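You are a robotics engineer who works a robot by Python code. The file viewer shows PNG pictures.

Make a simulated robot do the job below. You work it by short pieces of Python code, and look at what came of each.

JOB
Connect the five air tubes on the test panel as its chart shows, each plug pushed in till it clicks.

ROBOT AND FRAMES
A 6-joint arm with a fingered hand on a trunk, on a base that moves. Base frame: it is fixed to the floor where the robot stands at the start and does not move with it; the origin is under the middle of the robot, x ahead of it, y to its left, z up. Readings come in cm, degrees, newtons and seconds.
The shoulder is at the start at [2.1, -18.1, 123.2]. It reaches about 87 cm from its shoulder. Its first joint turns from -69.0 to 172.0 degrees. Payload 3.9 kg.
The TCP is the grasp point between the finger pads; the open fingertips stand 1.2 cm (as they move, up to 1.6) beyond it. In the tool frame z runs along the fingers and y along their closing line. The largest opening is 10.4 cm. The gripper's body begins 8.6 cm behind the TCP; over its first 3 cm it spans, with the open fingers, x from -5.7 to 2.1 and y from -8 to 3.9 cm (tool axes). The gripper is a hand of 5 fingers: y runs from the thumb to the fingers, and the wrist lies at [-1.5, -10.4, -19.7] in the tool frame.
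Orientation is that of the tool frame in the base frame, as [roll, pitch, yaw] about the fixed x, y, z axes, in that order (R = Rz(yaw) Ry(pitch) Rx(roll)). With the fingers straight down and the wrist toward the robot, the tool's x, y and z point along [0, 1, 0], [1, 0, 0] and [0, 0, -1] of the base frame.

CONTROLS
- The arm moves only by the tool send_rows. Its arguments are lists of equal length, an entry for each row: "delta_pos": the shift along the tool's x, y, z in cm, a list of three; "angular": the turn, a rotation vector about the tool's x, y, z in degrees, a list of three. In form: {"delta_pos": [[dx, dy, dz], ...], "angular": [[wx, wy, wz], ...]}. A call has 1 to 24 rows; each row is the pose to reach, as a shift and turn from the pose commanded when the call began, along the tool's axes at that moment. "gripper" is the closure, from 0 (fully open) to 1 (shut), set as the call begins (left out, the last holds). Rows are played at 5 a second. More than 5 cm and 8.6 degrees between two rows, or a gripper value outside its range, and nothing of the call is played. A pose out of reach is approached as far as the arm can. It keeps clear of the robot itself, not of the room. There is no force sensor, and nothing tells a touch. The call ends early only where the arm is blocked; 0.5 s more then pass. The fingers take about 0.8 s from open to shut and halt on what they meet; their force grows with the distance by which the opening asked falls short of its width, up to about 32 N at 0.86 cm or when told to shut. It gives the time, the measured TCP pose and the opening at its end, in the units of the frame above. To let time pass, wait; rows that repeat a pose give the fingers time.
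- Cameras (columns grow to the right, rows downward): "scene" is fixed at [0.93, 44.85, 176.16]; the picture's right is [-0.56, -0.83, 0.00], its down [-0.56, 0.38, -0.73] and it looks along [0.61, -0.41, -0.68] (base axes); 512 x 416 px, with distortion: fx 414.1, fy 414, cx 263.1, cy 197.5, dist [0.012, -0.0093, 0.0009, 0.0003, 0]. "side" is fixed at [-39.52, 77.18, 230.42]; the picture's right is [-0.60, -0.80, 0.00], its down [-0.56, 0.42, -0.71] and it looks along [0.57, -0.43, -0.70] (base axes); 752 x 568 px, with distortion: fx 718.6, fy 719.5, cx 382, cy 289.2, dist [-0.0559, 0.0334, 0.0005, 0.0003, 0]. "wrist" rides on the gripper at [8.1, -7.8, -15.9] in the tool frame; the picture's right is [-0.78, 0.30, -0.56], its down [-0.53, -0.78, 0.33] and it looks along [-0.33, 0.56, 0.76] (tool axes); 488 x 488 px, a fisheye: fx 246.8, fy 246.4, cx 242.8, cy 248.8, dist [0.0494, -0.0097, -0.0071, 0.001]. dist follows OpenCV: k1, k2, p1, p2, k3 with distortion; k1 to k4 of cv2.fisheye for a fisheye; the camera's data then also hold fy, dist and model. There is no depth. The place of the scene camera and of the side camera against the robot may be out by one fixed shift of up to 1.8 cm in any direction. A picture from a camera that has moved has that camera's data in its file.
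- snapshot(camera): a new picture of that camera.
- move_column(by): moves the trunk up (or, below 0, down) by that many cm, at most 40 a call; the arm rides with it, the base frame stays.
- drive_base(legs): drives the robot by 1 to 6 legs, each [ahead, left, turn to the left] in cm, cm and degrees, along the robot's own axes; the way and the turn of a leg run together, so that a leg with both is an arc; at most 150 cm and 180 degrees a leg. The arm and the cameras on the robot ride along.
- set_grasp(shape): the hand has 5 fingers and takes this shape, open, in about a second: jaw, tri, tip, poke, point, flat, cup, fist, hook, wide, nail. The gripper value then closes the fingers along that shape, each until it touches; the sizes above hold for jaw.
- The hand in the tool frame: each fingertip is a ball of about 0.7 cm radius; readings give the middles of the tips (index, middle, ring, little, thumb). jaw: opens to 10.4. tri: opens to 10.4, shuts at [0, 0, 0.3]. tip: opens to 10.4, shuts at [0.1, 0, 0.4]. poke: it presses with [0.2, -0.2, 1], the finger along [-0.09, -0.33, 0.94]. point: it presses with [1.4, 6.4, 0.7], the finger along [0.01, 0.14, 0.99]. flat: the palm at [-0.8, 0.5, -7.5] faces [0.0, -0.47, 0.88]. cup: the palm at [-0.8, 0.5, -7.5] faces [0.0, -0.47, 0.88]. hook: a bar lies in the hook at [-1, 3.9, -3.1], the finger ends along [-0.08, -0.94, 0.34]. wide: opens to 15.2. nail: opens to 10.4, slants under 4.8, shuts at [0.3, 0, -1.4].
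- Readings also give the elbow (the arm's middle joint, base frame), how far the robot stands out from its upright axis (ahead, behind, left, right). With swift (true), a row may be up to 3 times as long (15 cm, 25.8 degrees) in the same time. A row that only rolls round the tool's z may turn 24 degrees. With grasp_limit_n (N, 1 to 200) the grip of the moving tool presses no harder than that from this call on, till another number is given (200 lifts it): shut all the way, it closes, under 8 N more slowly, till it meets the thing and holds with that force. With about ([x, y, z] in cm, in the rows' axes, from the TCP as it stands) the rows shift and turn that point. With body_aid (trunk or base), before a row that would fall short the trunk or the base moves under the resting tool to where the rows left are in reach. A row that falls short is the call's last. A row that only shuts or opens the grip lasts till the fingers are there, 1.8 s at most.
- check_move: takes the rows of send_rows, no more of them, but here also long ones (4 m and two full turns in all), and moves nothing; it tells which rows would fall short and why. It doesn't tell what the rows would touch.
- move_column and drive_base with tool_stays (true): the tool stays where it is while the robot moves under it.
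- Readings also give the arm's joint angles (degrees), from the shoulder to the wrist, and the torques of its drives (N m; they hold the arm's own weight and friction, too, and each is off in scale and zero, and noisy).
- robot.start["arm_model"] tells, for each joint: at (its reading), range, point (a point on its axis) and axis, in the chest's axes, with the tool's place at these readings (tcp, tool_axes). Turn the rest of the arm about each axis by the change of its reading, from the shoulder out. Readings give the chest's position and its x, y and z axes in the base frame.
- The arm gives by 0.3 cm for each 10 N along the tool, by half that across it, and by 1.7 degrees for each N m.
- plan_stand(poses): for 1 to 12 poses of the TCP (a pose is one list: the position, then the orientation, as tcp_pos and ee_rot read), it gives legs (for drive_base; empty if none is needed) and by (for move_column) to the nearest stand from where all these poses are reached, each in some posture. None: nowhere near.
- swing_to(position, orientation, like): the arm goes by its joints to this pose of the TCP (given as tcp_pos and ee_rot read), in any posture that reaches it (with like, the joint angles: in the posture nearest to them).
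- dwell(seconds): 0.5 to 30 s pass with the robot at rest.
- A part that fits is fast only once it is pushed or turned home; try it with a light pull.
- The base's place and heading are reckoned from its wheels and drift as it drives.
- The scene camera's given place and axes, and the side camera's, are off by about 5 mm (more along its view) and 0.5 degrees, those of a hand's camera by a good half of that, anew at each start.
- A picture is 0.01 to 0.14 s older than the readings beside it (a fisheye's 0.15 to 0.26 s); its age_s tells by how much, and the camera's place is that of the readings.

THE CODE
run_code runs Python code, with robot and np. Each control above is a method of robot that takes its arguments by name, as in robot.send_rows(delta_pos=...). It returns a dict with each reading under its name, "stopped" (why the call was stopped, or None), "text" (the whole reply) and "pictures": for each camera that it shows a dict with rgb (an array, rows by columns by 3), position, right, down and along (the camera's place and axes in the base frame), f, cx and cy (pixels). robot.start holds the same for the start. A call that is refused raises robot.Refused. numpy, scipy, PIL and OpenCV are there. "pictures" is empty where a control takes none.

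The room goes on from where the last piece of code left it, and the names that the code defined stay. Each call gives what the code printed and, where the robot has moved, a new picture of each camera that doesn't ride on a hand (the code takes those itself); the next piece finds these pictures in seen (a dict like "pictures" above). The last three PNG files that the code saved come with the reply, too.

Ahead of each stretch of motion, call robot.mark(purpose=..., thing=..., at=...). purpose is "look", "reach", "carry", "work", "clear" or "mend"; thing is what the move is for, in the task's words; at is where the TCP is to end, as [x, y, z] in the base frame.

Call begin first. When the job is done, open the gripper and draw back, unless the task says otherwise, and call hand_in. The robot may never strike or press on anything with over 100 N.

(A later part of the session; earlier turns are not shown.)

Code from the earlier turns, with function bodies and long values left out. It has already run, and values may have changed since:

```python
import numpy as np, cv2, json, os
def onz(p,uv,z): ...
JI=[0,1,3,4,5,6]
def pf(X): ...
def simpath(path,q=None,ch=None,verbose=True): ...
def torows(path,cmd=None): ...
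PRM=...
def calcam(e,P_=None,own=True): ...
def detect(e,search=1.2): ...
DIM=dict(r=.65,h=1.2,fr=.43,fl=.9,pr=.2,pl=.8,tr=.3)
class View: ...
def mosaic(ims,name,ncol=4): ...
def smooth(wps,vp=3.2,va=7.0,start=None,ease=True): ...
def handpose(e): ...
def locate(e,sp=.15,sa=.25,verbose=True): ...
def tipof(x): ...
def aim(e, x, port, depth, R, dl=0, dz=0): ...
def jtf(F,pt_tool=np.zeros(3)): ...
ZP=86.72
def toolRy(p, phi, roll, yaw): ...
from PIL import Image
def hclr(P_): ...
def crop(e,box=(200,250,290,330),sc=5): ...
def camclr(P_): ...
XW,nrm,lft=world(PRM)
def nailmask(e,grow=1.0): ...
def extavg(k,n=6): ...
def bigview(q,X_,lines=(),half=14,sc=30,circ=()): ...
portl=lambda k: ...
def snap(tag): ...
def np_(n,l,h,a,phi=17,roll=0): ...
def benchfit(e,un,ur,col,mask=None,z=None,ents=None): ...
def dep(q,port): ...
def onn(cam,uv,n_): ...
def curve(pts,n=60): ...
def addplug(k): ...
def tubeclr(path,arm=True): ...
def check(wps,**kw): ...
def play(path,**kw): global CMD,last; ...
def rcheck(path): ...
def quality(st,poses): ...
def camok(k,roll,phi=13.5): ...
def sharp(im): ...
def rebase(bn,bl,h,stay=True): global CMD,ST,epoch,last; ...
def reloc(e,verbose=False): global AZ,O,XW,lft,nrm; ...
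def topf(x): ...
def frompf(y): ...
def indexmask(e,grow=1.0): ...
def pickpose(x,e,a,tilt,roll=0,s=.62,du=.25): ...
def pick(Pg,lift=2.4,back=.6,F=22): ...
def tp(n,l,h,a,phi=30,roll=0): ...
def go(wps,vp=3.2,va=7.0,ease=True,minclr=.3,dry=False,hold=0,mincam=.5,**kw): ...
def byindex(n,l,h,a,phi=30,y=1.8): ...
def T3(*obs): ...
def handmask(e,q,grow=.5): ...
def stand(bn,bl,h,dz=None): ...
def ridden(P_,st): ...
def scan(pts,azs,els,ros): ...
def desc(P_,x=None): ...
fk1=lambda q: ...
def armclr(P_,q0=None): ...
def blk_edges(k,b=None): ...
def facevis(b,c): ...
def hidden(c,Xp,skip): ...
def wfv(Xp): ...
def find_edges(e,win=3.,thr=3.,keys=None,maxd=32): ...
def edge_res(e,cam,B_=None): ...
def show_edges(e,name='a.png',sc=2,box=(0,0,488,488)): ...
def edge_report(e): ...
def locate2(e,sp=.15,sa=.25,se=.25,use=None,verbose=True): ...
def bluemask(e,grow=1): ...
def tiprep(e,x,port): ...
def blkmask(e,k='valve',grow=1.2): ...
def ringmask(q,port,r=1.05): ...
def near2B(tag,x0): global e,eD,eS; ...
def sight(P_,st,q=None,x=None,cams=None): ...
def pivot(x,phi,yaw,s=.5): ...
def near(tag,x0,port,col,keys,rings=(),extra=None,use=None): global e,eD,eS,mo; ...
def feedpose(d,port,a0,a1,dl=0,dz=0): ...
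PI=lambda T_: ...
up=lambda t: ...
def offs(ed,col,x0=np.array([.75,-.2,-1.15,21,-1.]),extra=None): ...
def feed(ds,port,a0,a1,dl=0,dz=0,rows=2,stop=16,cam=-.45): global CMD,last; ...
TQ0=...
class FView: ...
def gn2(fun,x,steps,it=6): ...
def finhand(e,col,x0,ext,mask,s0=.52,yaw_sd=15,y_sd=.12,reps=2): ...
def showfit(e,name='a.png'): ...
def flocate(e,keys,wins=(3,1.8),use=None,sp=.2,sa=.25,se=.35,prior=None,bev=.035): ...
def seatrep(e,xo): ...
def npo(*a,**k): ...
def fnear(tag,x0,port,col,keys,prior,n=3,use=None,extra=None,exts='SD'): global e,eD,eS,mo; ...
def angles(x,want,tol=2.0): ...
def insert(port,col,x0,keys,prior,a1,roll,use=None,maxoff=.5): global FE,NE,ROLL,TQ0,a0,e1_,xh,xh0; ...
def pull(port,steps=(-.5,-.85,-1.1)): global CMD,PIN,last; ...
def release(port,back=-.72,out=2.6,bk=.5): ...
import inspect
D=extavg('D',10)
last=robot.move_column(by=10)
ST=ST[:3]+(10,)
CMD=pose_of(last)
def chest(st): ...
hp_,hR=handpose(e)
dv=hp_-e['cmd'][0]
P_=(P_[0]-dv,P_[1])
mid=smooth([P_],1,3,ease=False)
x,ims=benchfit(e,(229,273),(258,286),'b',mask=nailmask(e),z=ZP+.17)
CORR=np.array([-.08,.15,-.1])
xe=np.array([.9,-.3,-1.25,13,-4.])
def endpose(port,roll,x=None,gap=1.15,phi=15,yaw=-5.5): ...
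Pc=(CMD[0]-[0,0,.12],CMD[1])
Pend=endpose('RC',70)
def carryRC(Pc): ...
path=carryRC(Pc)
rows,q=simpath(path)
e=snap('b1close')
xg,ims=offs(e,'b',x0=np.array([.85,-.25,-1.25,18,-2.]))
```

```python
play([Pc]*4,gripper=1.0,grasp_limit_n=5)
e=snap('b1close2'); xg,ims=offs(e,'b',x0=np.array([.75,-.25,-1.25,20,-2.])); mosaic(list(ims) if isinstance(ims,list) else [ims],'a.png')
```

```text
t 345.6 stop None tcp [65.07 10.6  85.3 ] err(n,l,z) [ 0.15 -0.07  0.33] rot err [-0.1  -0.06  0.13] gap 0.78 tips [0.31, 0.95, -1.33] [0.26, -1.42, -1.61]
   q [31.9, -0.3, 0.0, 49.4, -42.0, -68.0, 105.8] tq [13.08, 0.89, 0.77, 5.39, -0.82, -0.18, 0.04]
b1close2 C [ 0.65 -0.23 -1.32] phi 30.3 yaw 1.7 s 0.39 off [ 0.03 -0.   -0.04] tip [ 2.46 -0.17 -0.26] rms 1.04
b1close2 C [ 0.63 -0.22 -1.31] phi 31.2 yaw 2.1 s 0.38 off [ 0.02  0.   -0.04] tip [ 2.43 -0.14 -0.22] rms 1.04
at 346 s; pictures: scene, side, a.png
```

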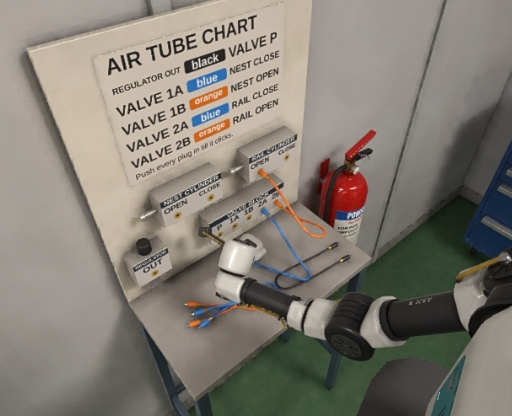

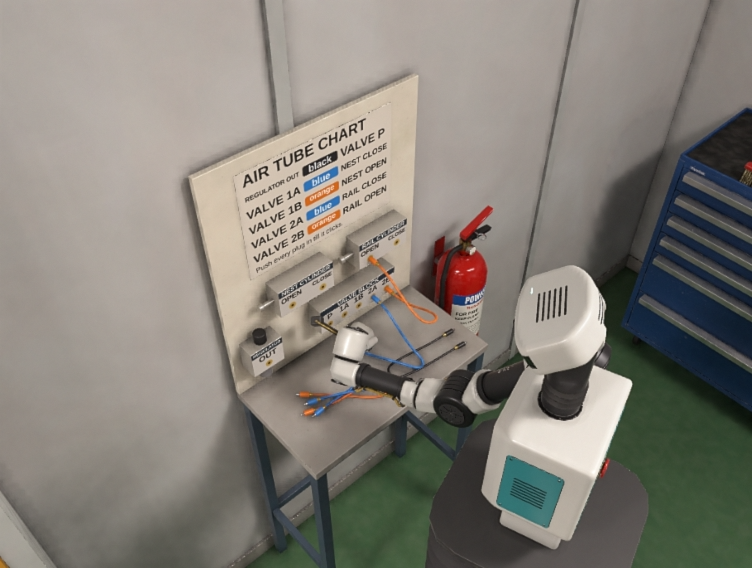

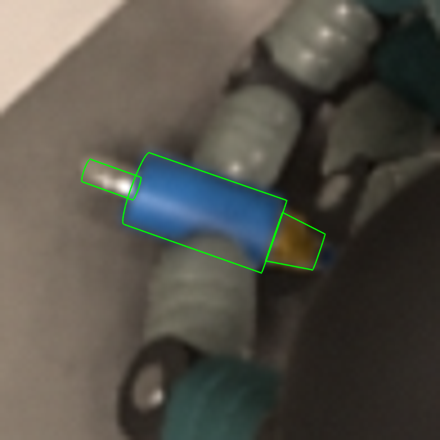

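```python
path=carryRC(Pc)
robot.mark(purpose='carry',thing='blue plug to port RAIL CLOSE',at=[float(v) for v in Pend[0]])
play(path,gripper=1.0,grasp_limit_n=20)
e=snap('RCarr'); Image.fromarray(cv2.resize(e['rgb'],None,fx=2,fy=2,interpolation=cv2.INTER_CUBIC)).save('a.png')
if last['finger_gap']>.4:
    x=fnear('RC_0',np.array([.8,-.28,-1.28,20,-3.]),'RC','b',['rail'],np.r_[CORR,0,0,0]); showfit(e,'b.png')
```

```text
t 351.0 stop None tcp [ 64.44  -6.23 111.64] err(n,l,z) [0.11 0.03 0.16] rot err [-0.36  0.1  -0.  ] gap 0.63 tips [0.45, 0.9, -1.29] [0.42, -1.27, -1.56]
   q [36.0, 54.4, 0.0, 75.5, 77.4, -101.2, 120.7] tq [11.76, 11.67, 0.67, 5.08, -0.34, 0.3, 0.12]
t 351.7 stop None tcp [ 64.44  -6.34 111.02] err(n,l,z) [-0.01  0.13  0.21] rot err [-0.21  0.02  0.  ] gap 0.64 tips [0.45, 0.9, -1.29] [0.25, -1.32, -1.56]
   q [37.0, 53.3, 0.0, 73.4, 76.1, -102.1, 119.6] tq [12.34, 12.15, 0.75, 5.39, -0.23, 0.2, 0.14]
flocate n 40 corr [-0.03  0.24 -0.31  0.19 -0.    0.07] hand-cmd [-0.03  0.41 -0.06] sd [0.05 0.04 0.07]
RC_0 C [ 0.82 -0.3  -1.51] phi 5.2 yaw -7.8 s 0.47 off -0.12 rms 1.21 tip [ 2.89 -0.58 -1.32]
tip-port [-1.29 -0.17  0.36] dir left -8.2 up 5.6 deg
at 353 s; pictures: scene, side, a.png, b.png
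```

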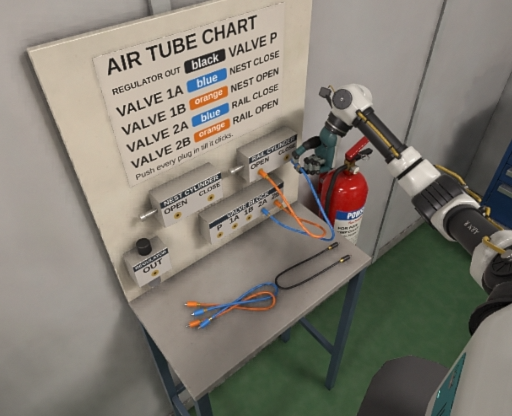

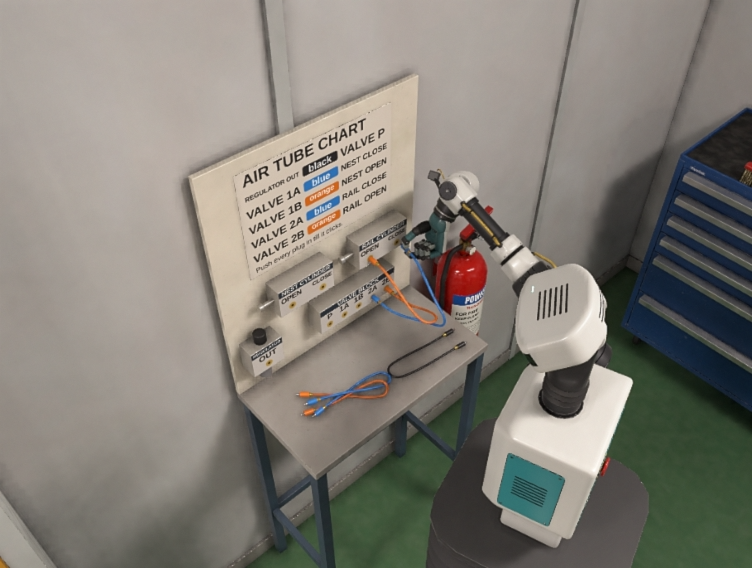

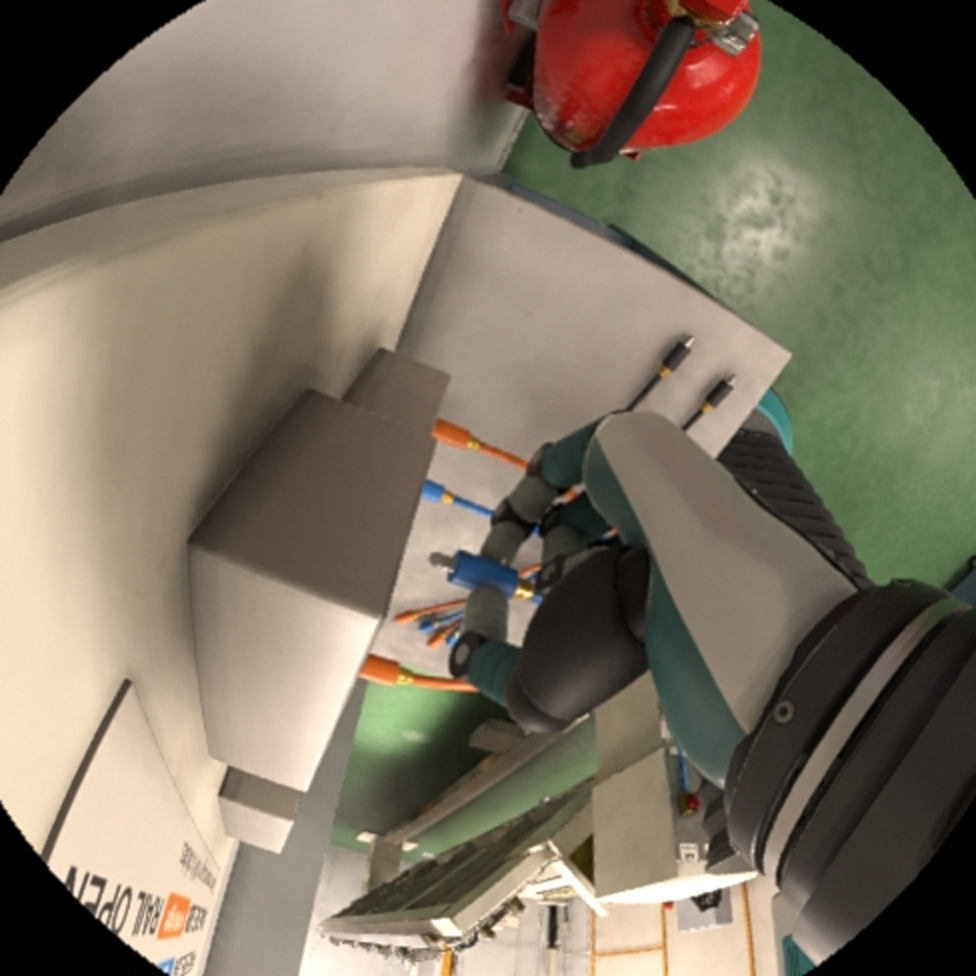

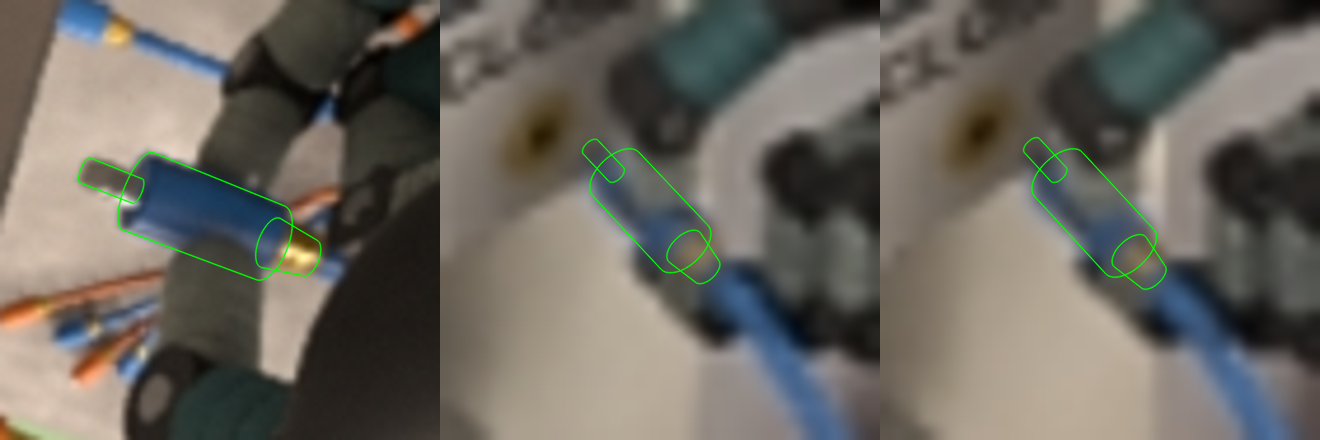

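```python
xs=[]
for x0 in (np.array([.85,-.3,-1.4,12,-5.]),np.array([.82,-.3,-1.5,3,-8.])):
    x=fnear('RC_1',x0,'RC','b',['rail'],PRM[f"p{e['i']}"],n=8); xs.append(x)
for ro in (66,70,74,78):
    print(ro,[(ph,camclr(aim(e,x,'RC',1.6,toolRy(nrm,ph,ro,-6)))) for ph in (5,8,11,14)])
P_=aim(e,x,'RC',1.6,toolRy(nrm,8,72,-6)); hclr(P_); print(quality(ST,[P_])); armclr(P_)
Image.fromarray(np.hstack([cv2.resize(crop(e,(205,255,285,315),8),(640,480)),cv2.resize(e['views'][0][0].show(*e['views'][0][1:],DIM,640),(640,640))[80:560]])).save('a.png')
```

```text
flocate n 44 corr [-0.02  0.23 -0.42  0.41 -0.01  0.09] hand-cmd [-0.02  0.45 -0.12] sd [0.05 0.04 0.05]
RC_1 C [ 0.87 -0.35 -1.52] phi 0.9 yaw -4.7 s 0.53 off -0.10 rms 1.27 tip [ 2.96 -0.52 -1.48]
tip-port [-1.26 -0.32  0.29] dir left -13.2 up 4.2 deg
flocate n 44 corr [-0.03  0.24 -0.42  0.42 -0.01  0.09] hand-cmd [-0.03  0.45 -0.12] sd [0.05 0.04 0.05]
RC_1 C [ 0.89 -0.37 -1.55] phi -1.9 yaw -4.6 s 0.56 off -0.11 rms 1.27 tip [ 2.98 -0.54 -1.62]
tip-port [-1.28 -0.44  0.36] dir left -15.8 up 5.1 deg
66 [(5, ('wall', np.float64(-0.55))), (8, ('panel', np.float64(0.16))), (11, ('panel', np.float64(0.28))), (14, ('panel', np.float64(0.36)))]
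70 [(5, ('wall', np.float64(-0.55))), (8, ('wall', np.float64(0.3))), (11, ('panel', np.float64(1.17))), (14, ('panel', np.float64(1.26)))]
74 [(5, ('wall', np.float64(-0.55))), (8, ('wall', np.float64(0.3))), (11, ('wall', np.float64(1.17))), (14, ('wall', np.float64(2.05)))]
78 [(5, ('wall', np.float64(-0.55))), (8, ('wall', np.float64(0.3))), (11, ('wall', np.float64(1.17))), (14, ('wall', np.float64(2.05)))]
wall 0 0.82 [  5.88 -35.85 123.4 ]
rail 11 -0.48 [ -0.52 -21.9  115.34]
(array([6.02]), array([[  61.97,   42.51,    0.  ,   38.68,   55.39, -108.98,   96.63]]))
   panel 8 3.6 [ -3.7 -31.4 130.3]
at 357 s; pictures: a.png
```

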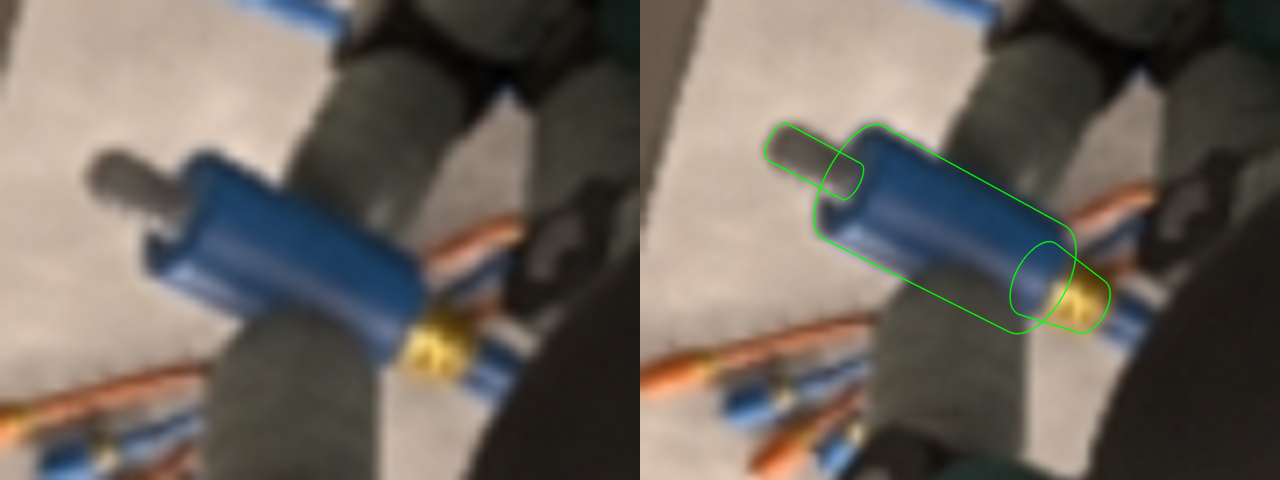

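```python
x=fnear('RC_2',x,'RC','b',['rail'],PRM[f"p{e['i']}"],n=5); showfit(e,'a.png')
hp_,hR=handpose(e); T_=hp_+hR@tipof(x)
Image.fromarray(np.hstack([bigview(q,T_-1.5*nrm,half=16,sc=20) for q in e['ext']])).save('b.png')
```

```text
flocate n 44 corr [-0.03  0.23 -0.42  0.41 -0.01  0.09] hand-cmd [-0.03  0.45 -0.12] sd [0.05 0.04 0.05]
RC_2 C [ 0.84 -0.36 -1.55] phi -4.6 yaw -6.7 s 0.51 off -0.08 rms 1.16 tip [ 2.92 -0.61 -1.71]
tip-port [-1.35 -0.49  0.45] dir left -17.3 up 8.0 deg
at 359 s; pictures: a.png, b.png
```

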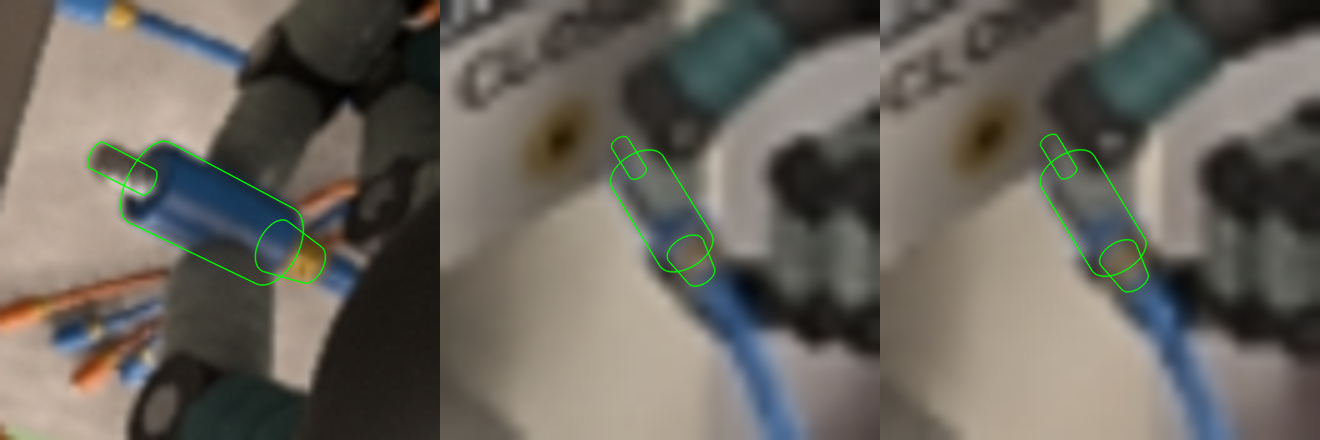

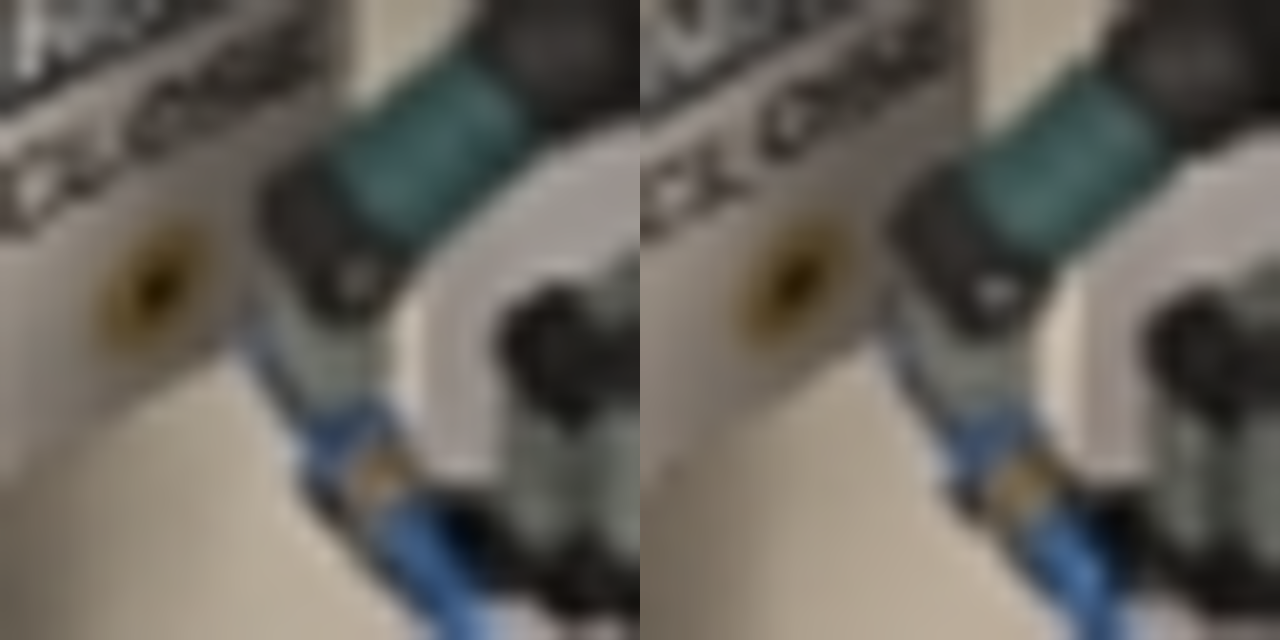

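```python
cam=calcam(e)
for uv in ((250.5,83),(263,55)): print('wall foot (wrist)',pf(np.ravel(onz(cam,np.array(uv,float),0.))))
camD=calcam(D)
for uv in ((800,490),(870,450),(940,410),(330,830)): print('wall foot (side)',pf(np.ravel(onz(camD,np.array(uv,float)/1.5,0.))))
for ro in (78,82,86,90):
    P_=aim(e,x,'RC',-.6,toolRy(nrm,8,ro,-6)); rows,q=simpath(smooth([P_]),verbose=False); print(ro,q.round(0),rows[-1,6:].round(1),camclr(P_),sight(P_,ST,q=q,x=x))
```

```text
wall foot (wrist) [  6.89 -32.55   0.  ]
wall foot (wrist) [  7.15 -47.09   0.  ]
wall foot (side) [  11.3  -118.21   -0.  ]
wall foot (side) [   7.42 -146.76    0.  ]
wall foot (side) [   3.18 -177.68    0.  ]
wall foot (side) [16.17 40.02  0.  ]
78 [  51.   48.    0.   51.   73. -109.  104.] [0.  6.6 1.7 3.3 3.6 5.7] ('wall', np.float64(2.43)) [0.0, 0.7, -0.1, 0.7]
82 [  52.   48.    0.   47.   75. -109.  102.] [0.  6.6 1.7 2.8 3.1 6. ] ('wall', np.float64(2.43)) [0.1, 0.7, 0.0, 0.7]
86 [  54.   48.    0.   42.   77. -109.  100.] [0.  6.6 1.7 2.3 4.1 6. ] ('wall', np.float64(2.43)) [0.1, 0.7, 0.1, 0.7]
90 [  58.   47.    0.   35.   77. -109.   96.] [0.  6.6 1.7 1.5 4.8 5.7] ('wall', np.float64(2.43)) [0.1, 0.7, 0.1, 0.7]
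at 359 s; pictures: none, as the robot has not moved
```

```python
ROLL=78; xp=pivot(x,x[3]-1.5,x[4])
R_=toolRy(nrm,9.5,ROLL,-5.5); P_=aim(e,xp,'RC',-.55,R_)
path=smooth([P_],1,5,ease=False)+[P_]*3; rows,q=simpath(path); print([camclr(p) for p in path[-4:-3]]); hclr(P_)
robot.mark(purpose='work',thing='blue plug into port RAIL CLOSE',at=[float(v) for v in aim(e,xp,'RC',.9,R_)[0]])
play(path)
x=fnear('RC_3',xp,'RC','b',['rail'],PRM[f"p{e['i']}"],n=4); showfit(e,'a.png')
hp_,hR=handpose(e); T_=hp_+hR@tipof(x)
Image.fromarray(np.hstack([bigview(q,T_-1.5*nrm,half=16,sc=20) for q in e['ext']])).save('b.png')
```

```text
q_end [  48.   49.   55.   75. -107.  107.] err 0.00 armclr 7.2 handclr 1.6 smin 3.6 maxstep 7 margin 8
[('panel', np.float64(2.72))]
t 361.1 stop None tcp [ 64.83  -5.95 110.85] err(n,l,z) [-0.19  0.01  0.13] rot err [-0.26 -0.12  0.01] gap 0.63 tips [0.36, 0.89, -1.36] [0.25, -1.32, -1.56]
   q [46.0, 49.7, 0.0, 58.0, 76.9, -106.8, 108.6] tq [14.61, 9.87, 0.66, 5.48, 0.0, 0.03, 0.08]
flocate n 43 corr [-0.02  0.4  -0.36  0.23  0.01  0.11] hand-cmd [-0.2   0.45 -0.17] sd [0.06 0.04 0.04]
RC_3 C [ 0.92 -0.37 -1.66] phi -8.2 yaw -4.5 s 0.64 off -0.11 rms 1.47 tip [ 2.99 -0.54 -1.96]
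tip-port [-0.68 -0.2  -0.08] dir left -17.0 up 3.0 deg
at 361 s; pictures: scene, side, a.png, b.png
```

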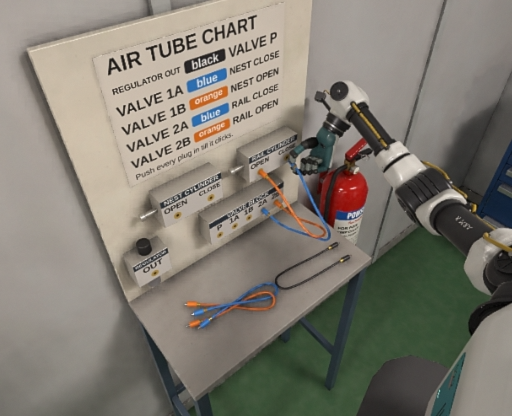

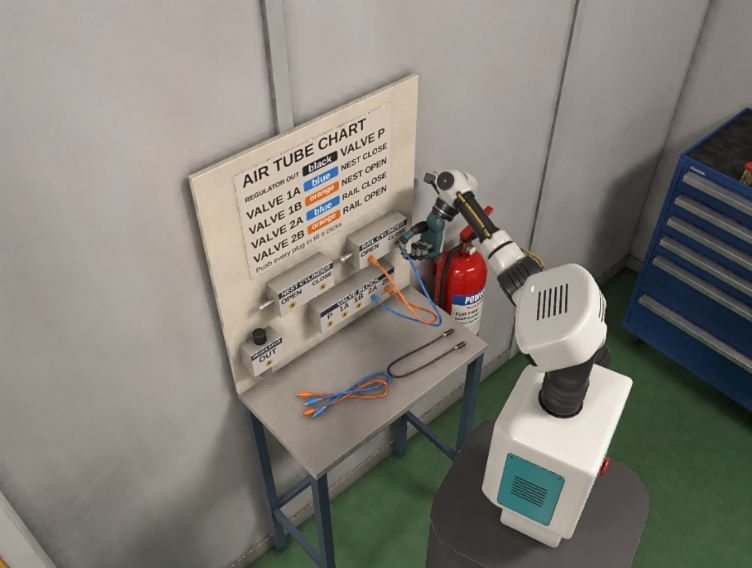

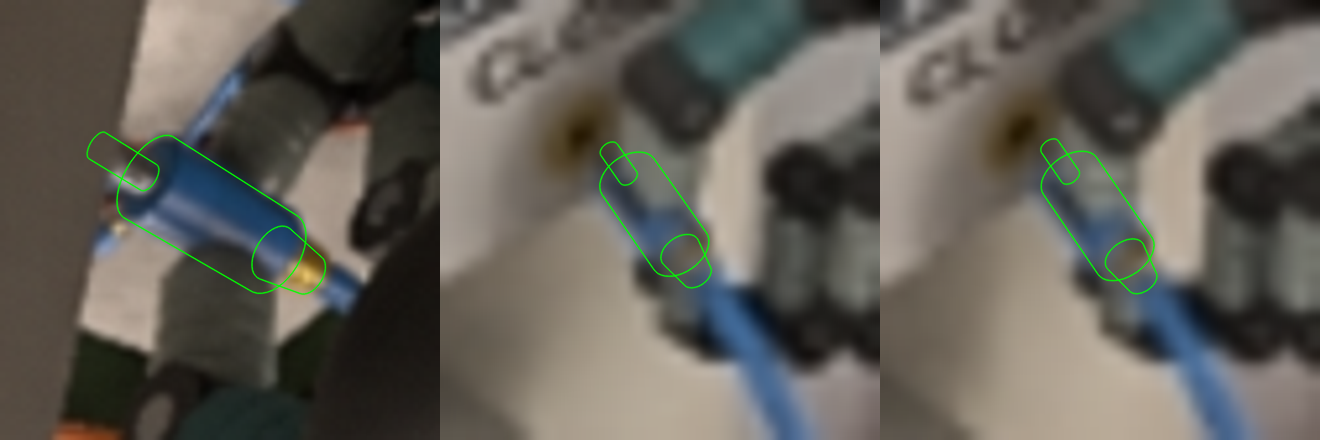

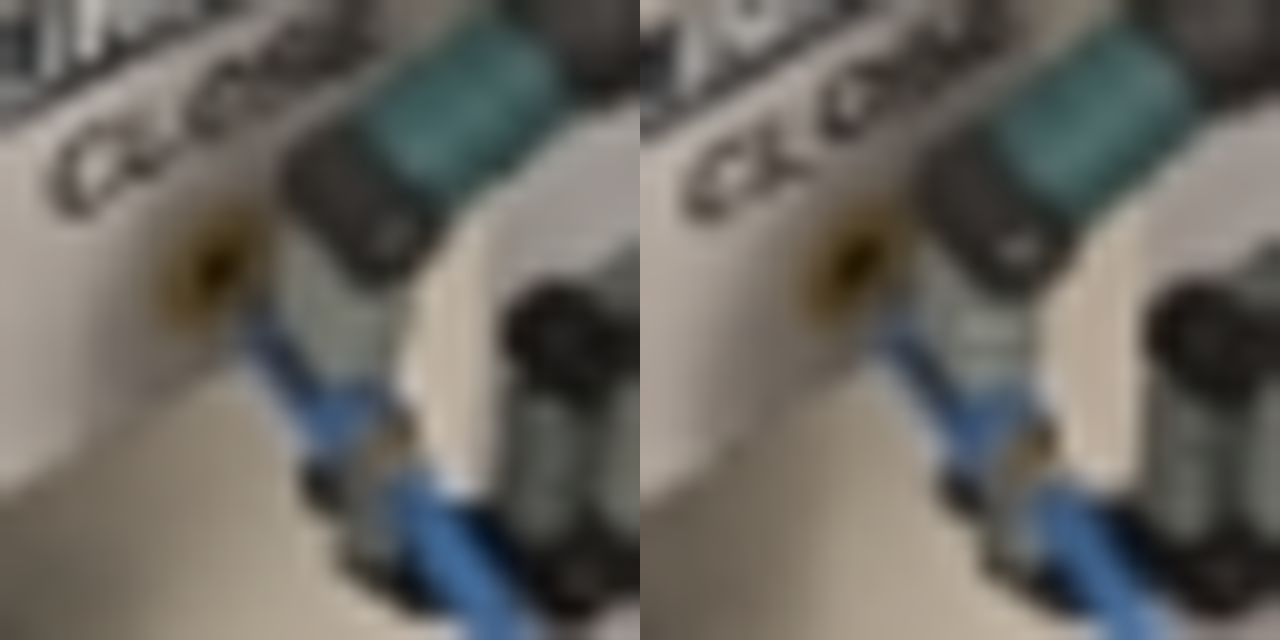

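```python
es=[snap('RC_4') for i in range(4)]; ea=es[-1]; ea['rgb']=np.mean([q['rgb'].astype(float) for q in es],0).round().astype(np.uint8); ea['rings']={}
flocate(ea,['rail'],prior=PRM[f"p{e['i']}"])
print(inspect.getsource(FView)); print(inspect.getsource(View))
g_=lambda im:(255*(im/255.)**.6).astype(np.uint8)
Sx=extavg('S',12); Dx=extavg('D',12)
Image.fromarray(g_(crop(ea,(205,255,285,315),14))).save('a.png')
Image.fromarray(g_(np.hstack([bigview(q,XW['RC']-2*nrm,portl('RC'),half=14,sc=24) for q in (Sx,Dx)]))).save('b.png')
```

```text
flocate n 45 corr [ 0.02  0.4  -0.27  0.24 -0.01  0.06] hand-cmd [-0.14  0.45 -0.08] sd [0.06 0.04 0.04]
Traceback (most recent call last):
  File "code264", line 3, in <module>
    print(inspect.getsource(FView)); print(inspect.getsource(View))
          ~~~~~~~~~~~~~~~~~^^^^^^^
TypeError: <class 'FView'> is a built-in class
at 364 s; pictures: none, as the robot has not moved
```

```python
g_=lambda im:(255*(im/255.)**.6).astype(np.uint8)
Sx=extavg('S',8); Dx=extavg('D',8)
Image.fromarray(g_(crop(ea,(205,255,285,315),14))).save('a.png')
Image.fromarray(g_(np.hstack([bigview(q,XW['RC']-2*nrm,portl('RC'),half=14,sc=24) for q in (Sx,Dx)]))).save('b.png')
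```

```text
at 366 s; pictures: a.png, b.png
```

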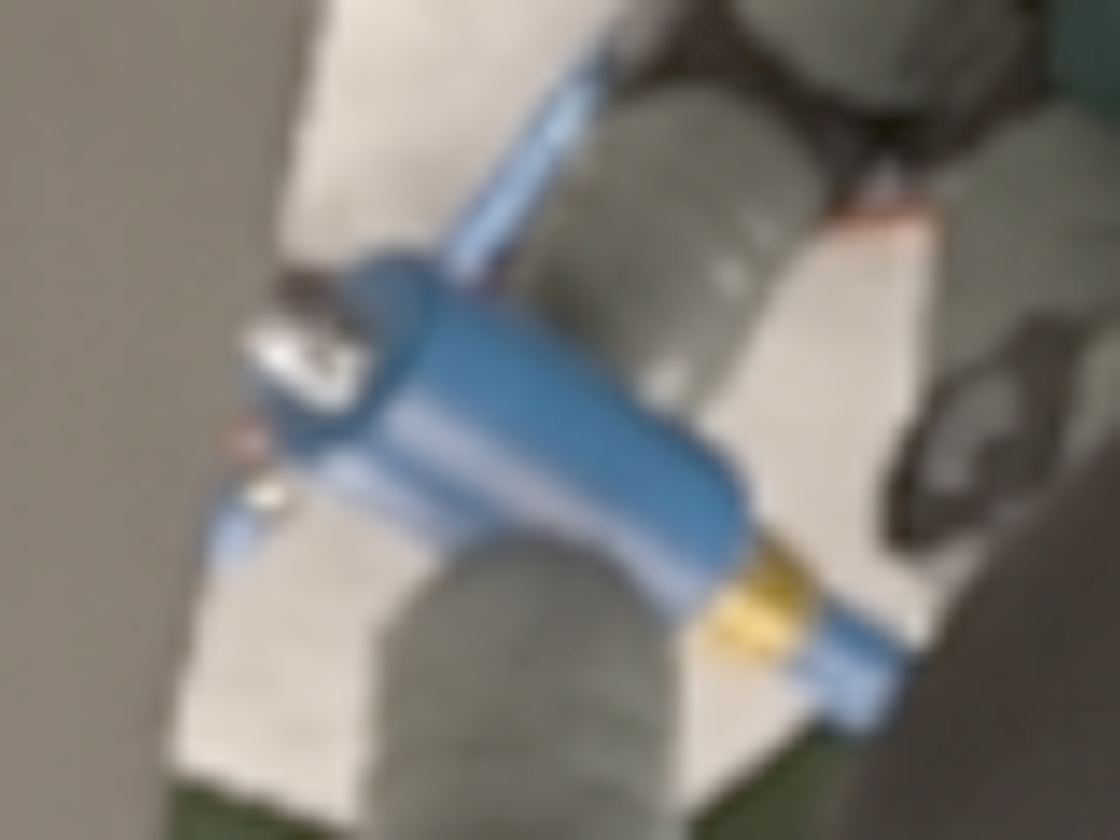

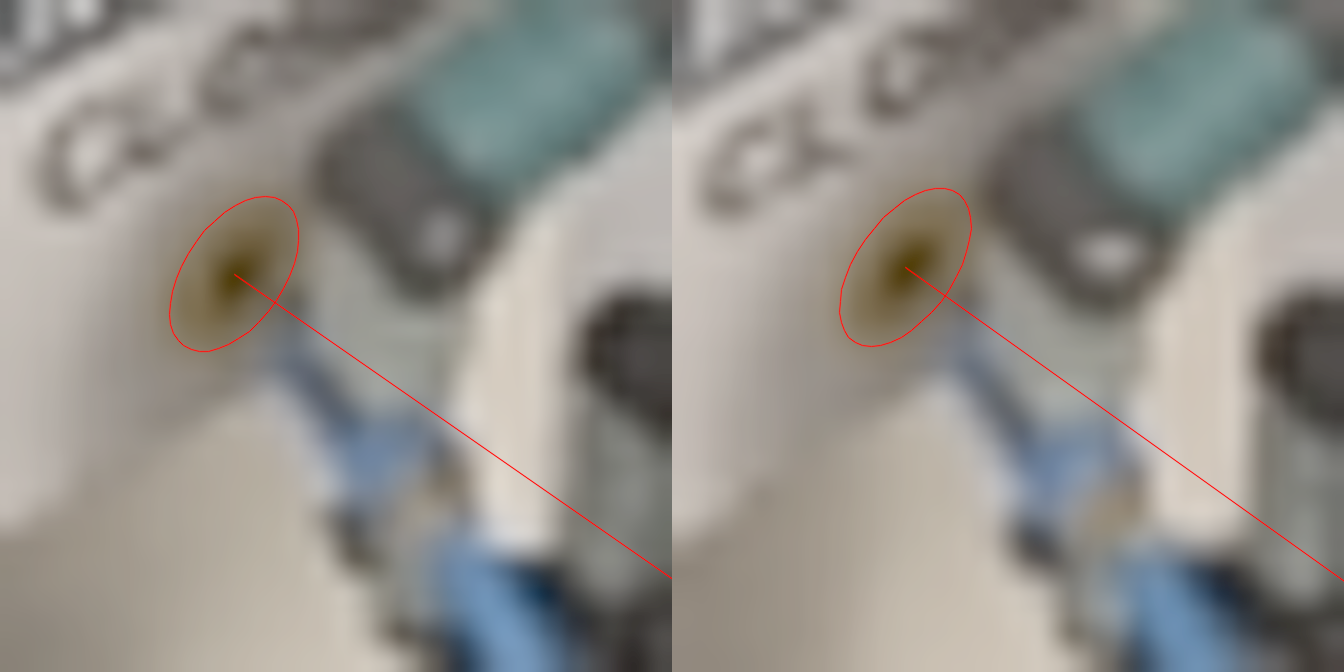

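```python
x=fnear('RC_5',pivot(x,-11.5,-4.5),'RC','b',['rail'],PRM[f"p{ea['i']}"],n=3); showfit(e,'a.png')
xh=xh0=x; e1_=e; FE=[]
Rh=toolRy(nrm,9.5,ROLL,-5.0)
def step(P_,tag,rows=2,port='RC'):
    global last,CMD
    last=robot.send_rows(**torows([P_]*rows)); CMD=(P_[0].copy(),P_[1].copy()); q=snap(tag); FE.append(q)
    J=jtf(-nrm); dt=(q['tq']-TQ0)[JI]; k=np.argmax(np.abs(J[3:]))+3; F_=-dt[k]/J[k]
    print(tag,'hand',dep(q,port).round(2),'dtq',dt.round(2),'F %.1f'%F_,'tips',q['tips'][0],q['tips'][4],last['stopped']); return F_
if abs(e['err'][1])<.7 and -20<x[3]<-4 and e['off']<.2:
    TQ0=e['tq']
    step(aim(e1_,x,'RC',-.2,Rh,dl=.17),'RC_s0'); TQ0=FE[-1]['tq']
    for d,dl in ((.08,.1),(.3,.03)):
        if step(aim(e1_,x,'RC',d,Rh,dl=dl),f'RC_s{d}')>5: break
    x2=fnear('RC_6',x,'RC','b',['rail'],PRM[f"p{e['i']}"],n=4); showfit(e,'b.png')
    Image.fromarray(g_(np.hstack([bigview(q,XW['RC']-2*nrm,portl('RC'),half=14,sc=24) for q in e['ext']]))).save('c.png')
```

```text
flocate n 45 corr [ 0.02  0.41 -0.27  0.24  0.    0.08] hand-cmd [-0.14  0.45 -0.08] sd [0.06 0.04 0.04]
RC_5 C [ 0.87 -0.33 -1.65] phi -11.9 yaw -6.7 s 0.60 off -0.07 rms 1.53 tip [ 2.91 -0.57 -2.08]
tip-port [-0.72 -0.29  0.08] dir left -19.9 up 6.1 deg
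RC_s0 hand [ 0.03  0.14 -0.06] dtq [-0.53  0.97  0.43  0.11  0.11  0.11] F 0.5 tips [ 0.46  0.93 -1.3 ] [ 0.25 -1.32 -1.56] None
RC_s0.08 hand [ 0.25  0.1  -0.03] dtq [ 0.65 -1.4  -0.33 -0.21  0.12 -0.09] F 0.6 tips [ 0.46  0.93 -1.3 ] [ 0.25 -1.32 -1.56] None
RC_s0.3 hand [0.44 0.12 0.  ] dtq [ 2.23 -1.27  0.12 -0.29  0.74 -0.04] F 3.4 tips [ 0.46  0.93 -1.3 ] [ 0.17 -1.26 -1.61] None
flocate n 33 corr [-0.24  0.31 -0.25 -0.05  0.03  0.14] hand-cmd [-0.31  0.43 -0.11] sd [0.07 0.04 0.09]
RC_6 C [ 0.89 -0.3  -1.62] phi -11.5 yaw -7.4 s 0.61 off -0.04 rms 1.31 tip [ 2.93 -0.57 -2.03]
tip-port [ 0.17  0.04 -0.05] dir left -19.3 up 6.7 deg
at 372 s; pictures: scene, side, a.png, b.png, c.png
```

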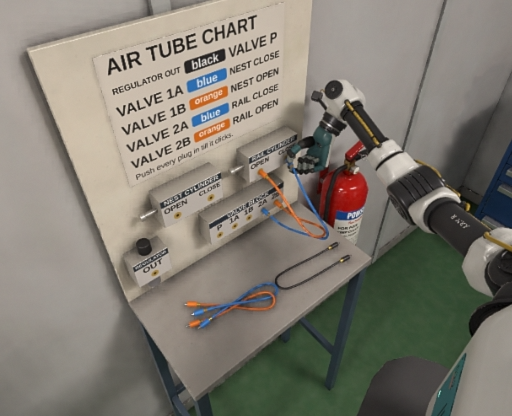

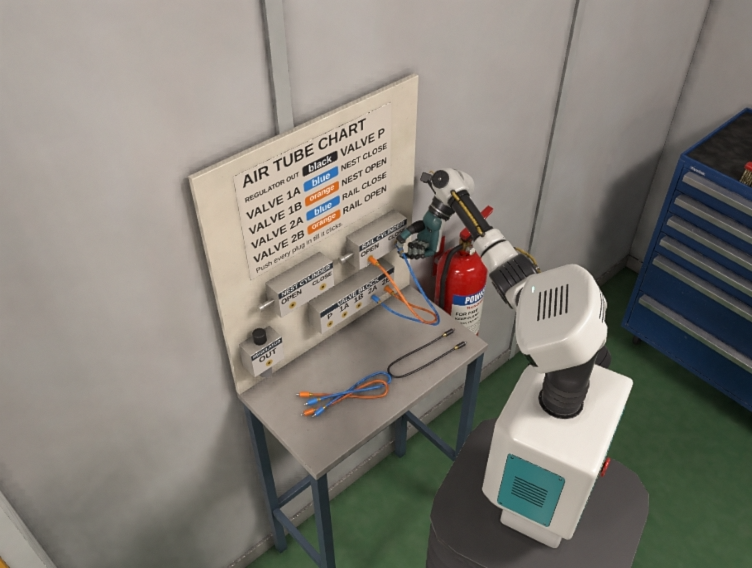

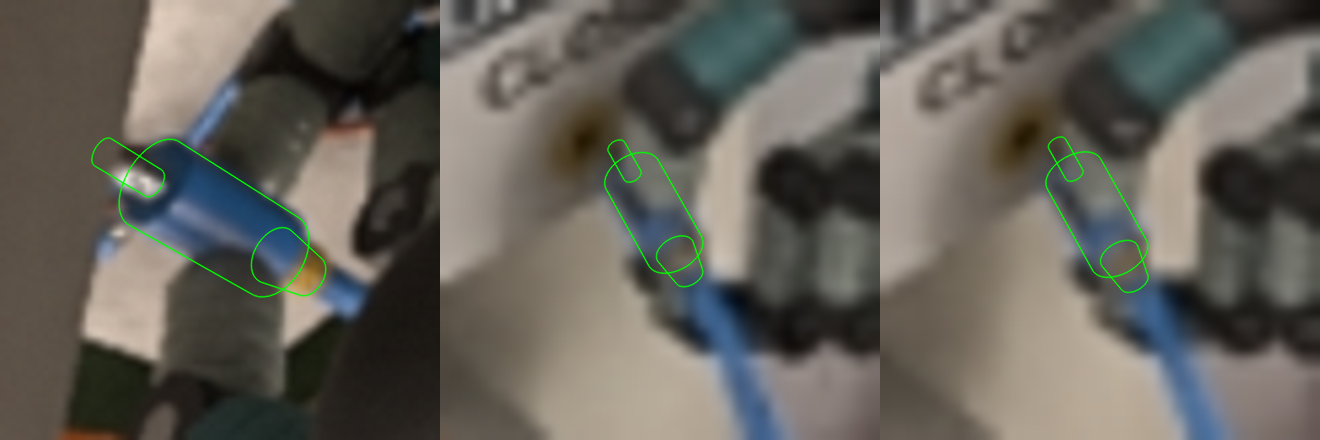

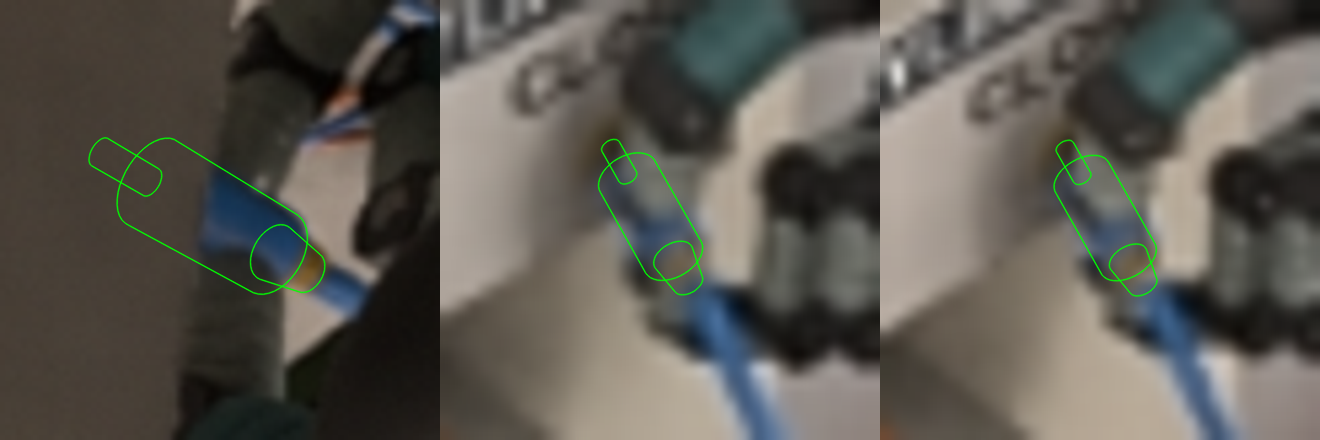

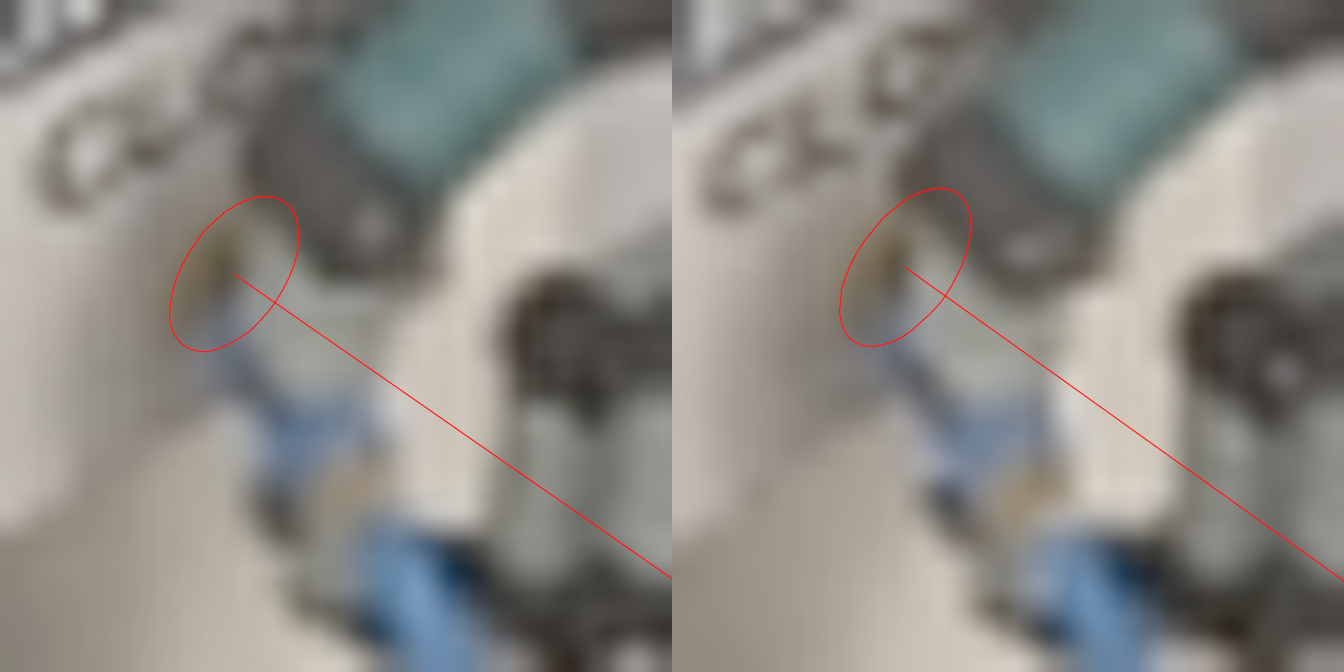

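```python
x0=xh0.copy(); a1=(12.5,-4.0)
def pv(t,d,dl=0,dz=0):
    xx=pivot(x0,x0[3]+t*(a1[0]-x0[3]),x0[4]+t*(a1[1]-x0[4])); R_=toolRy(nrm,9.5+t*(a1[0]-9.5),ROLL,-5+t*(a1[1]+5)); return aim(e1_,xx,'RC',d,R_,dl,dz),xx
ok=True
for t,d in ((.33,.3),(.66,.32),(1,.36)):
    P_,xh=pv(t,d); assert camclr(P_)[1]>.3
    if step(P_,f'RC_p{t}')>9: ok=False; break
if ok:
    P_,xh=pv(1,.65); F_=step(P_,'RC_p.65')
x2=fnear('RC_7',xh,'RC','b',['rail'],PRM[f"p{e1_['i']}"],n=4); showfit(e,'b.png')
Image.fromarray(g_(np.hstack([bigview(q,XW['RC']-2*nrm,portl('RC'),half=14,sc=24) for q in e['ext']]))).save('c.png')
```

```text
RC_p0.33 hand [0.3  0.08 0.02] dtq [ 1.77 -0.11  0.05 -0.41  0.65  0.05] F 3.0 tips [ 0.38  0.73 -1.37] [ 0.17 -1.26 -1.61] None
RC_p0.66 hand [ 0.35  0.23 -0.11] dtq [ 1.26  1.28 -0.2  -0.44  0.57  0.01] F 2.7 tips [ 0.38  0.73 -1.37] [ 0.17 -1.26 -1.61] None
RC_p1 hand [ 0.43  0.22 -0.1 ] dtq [ 1.53  2.06 -0.31 -0.61  0.61 -0.02] F 2.9 tips [ 0.38  0.73 -1.37] [ 0.31 -1.29 -1.67] None
RC_p.65 hand [ 0.69  0.22 -0.08] dtq [ 1.58  1.54  0.65 -0.39  1.39  0.16] F 6.5 tips [ 0.37  0.89 -1.32] [ 0.23 -1.29 -1.58] None
flocate n 40 corr [-0.26  0.31 -0.34  0.21  0.03  0.11] hand-cmd [-0.42  0.59 -0.2 ] sd [0.06 0.04 0.04]
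RC_7 C [ 0.74 -0.36 -1.48] phi 7.9 yaw -6.8 s 0.45 off -0.09 rms 1.53 tip [ 2.81 -0.61 -1.19]
tip-port [0.25 0.01 0.06] dir left -3.5 up 3.3 deg
at 374 s; pictures: scene, side, b.png, c.png
```

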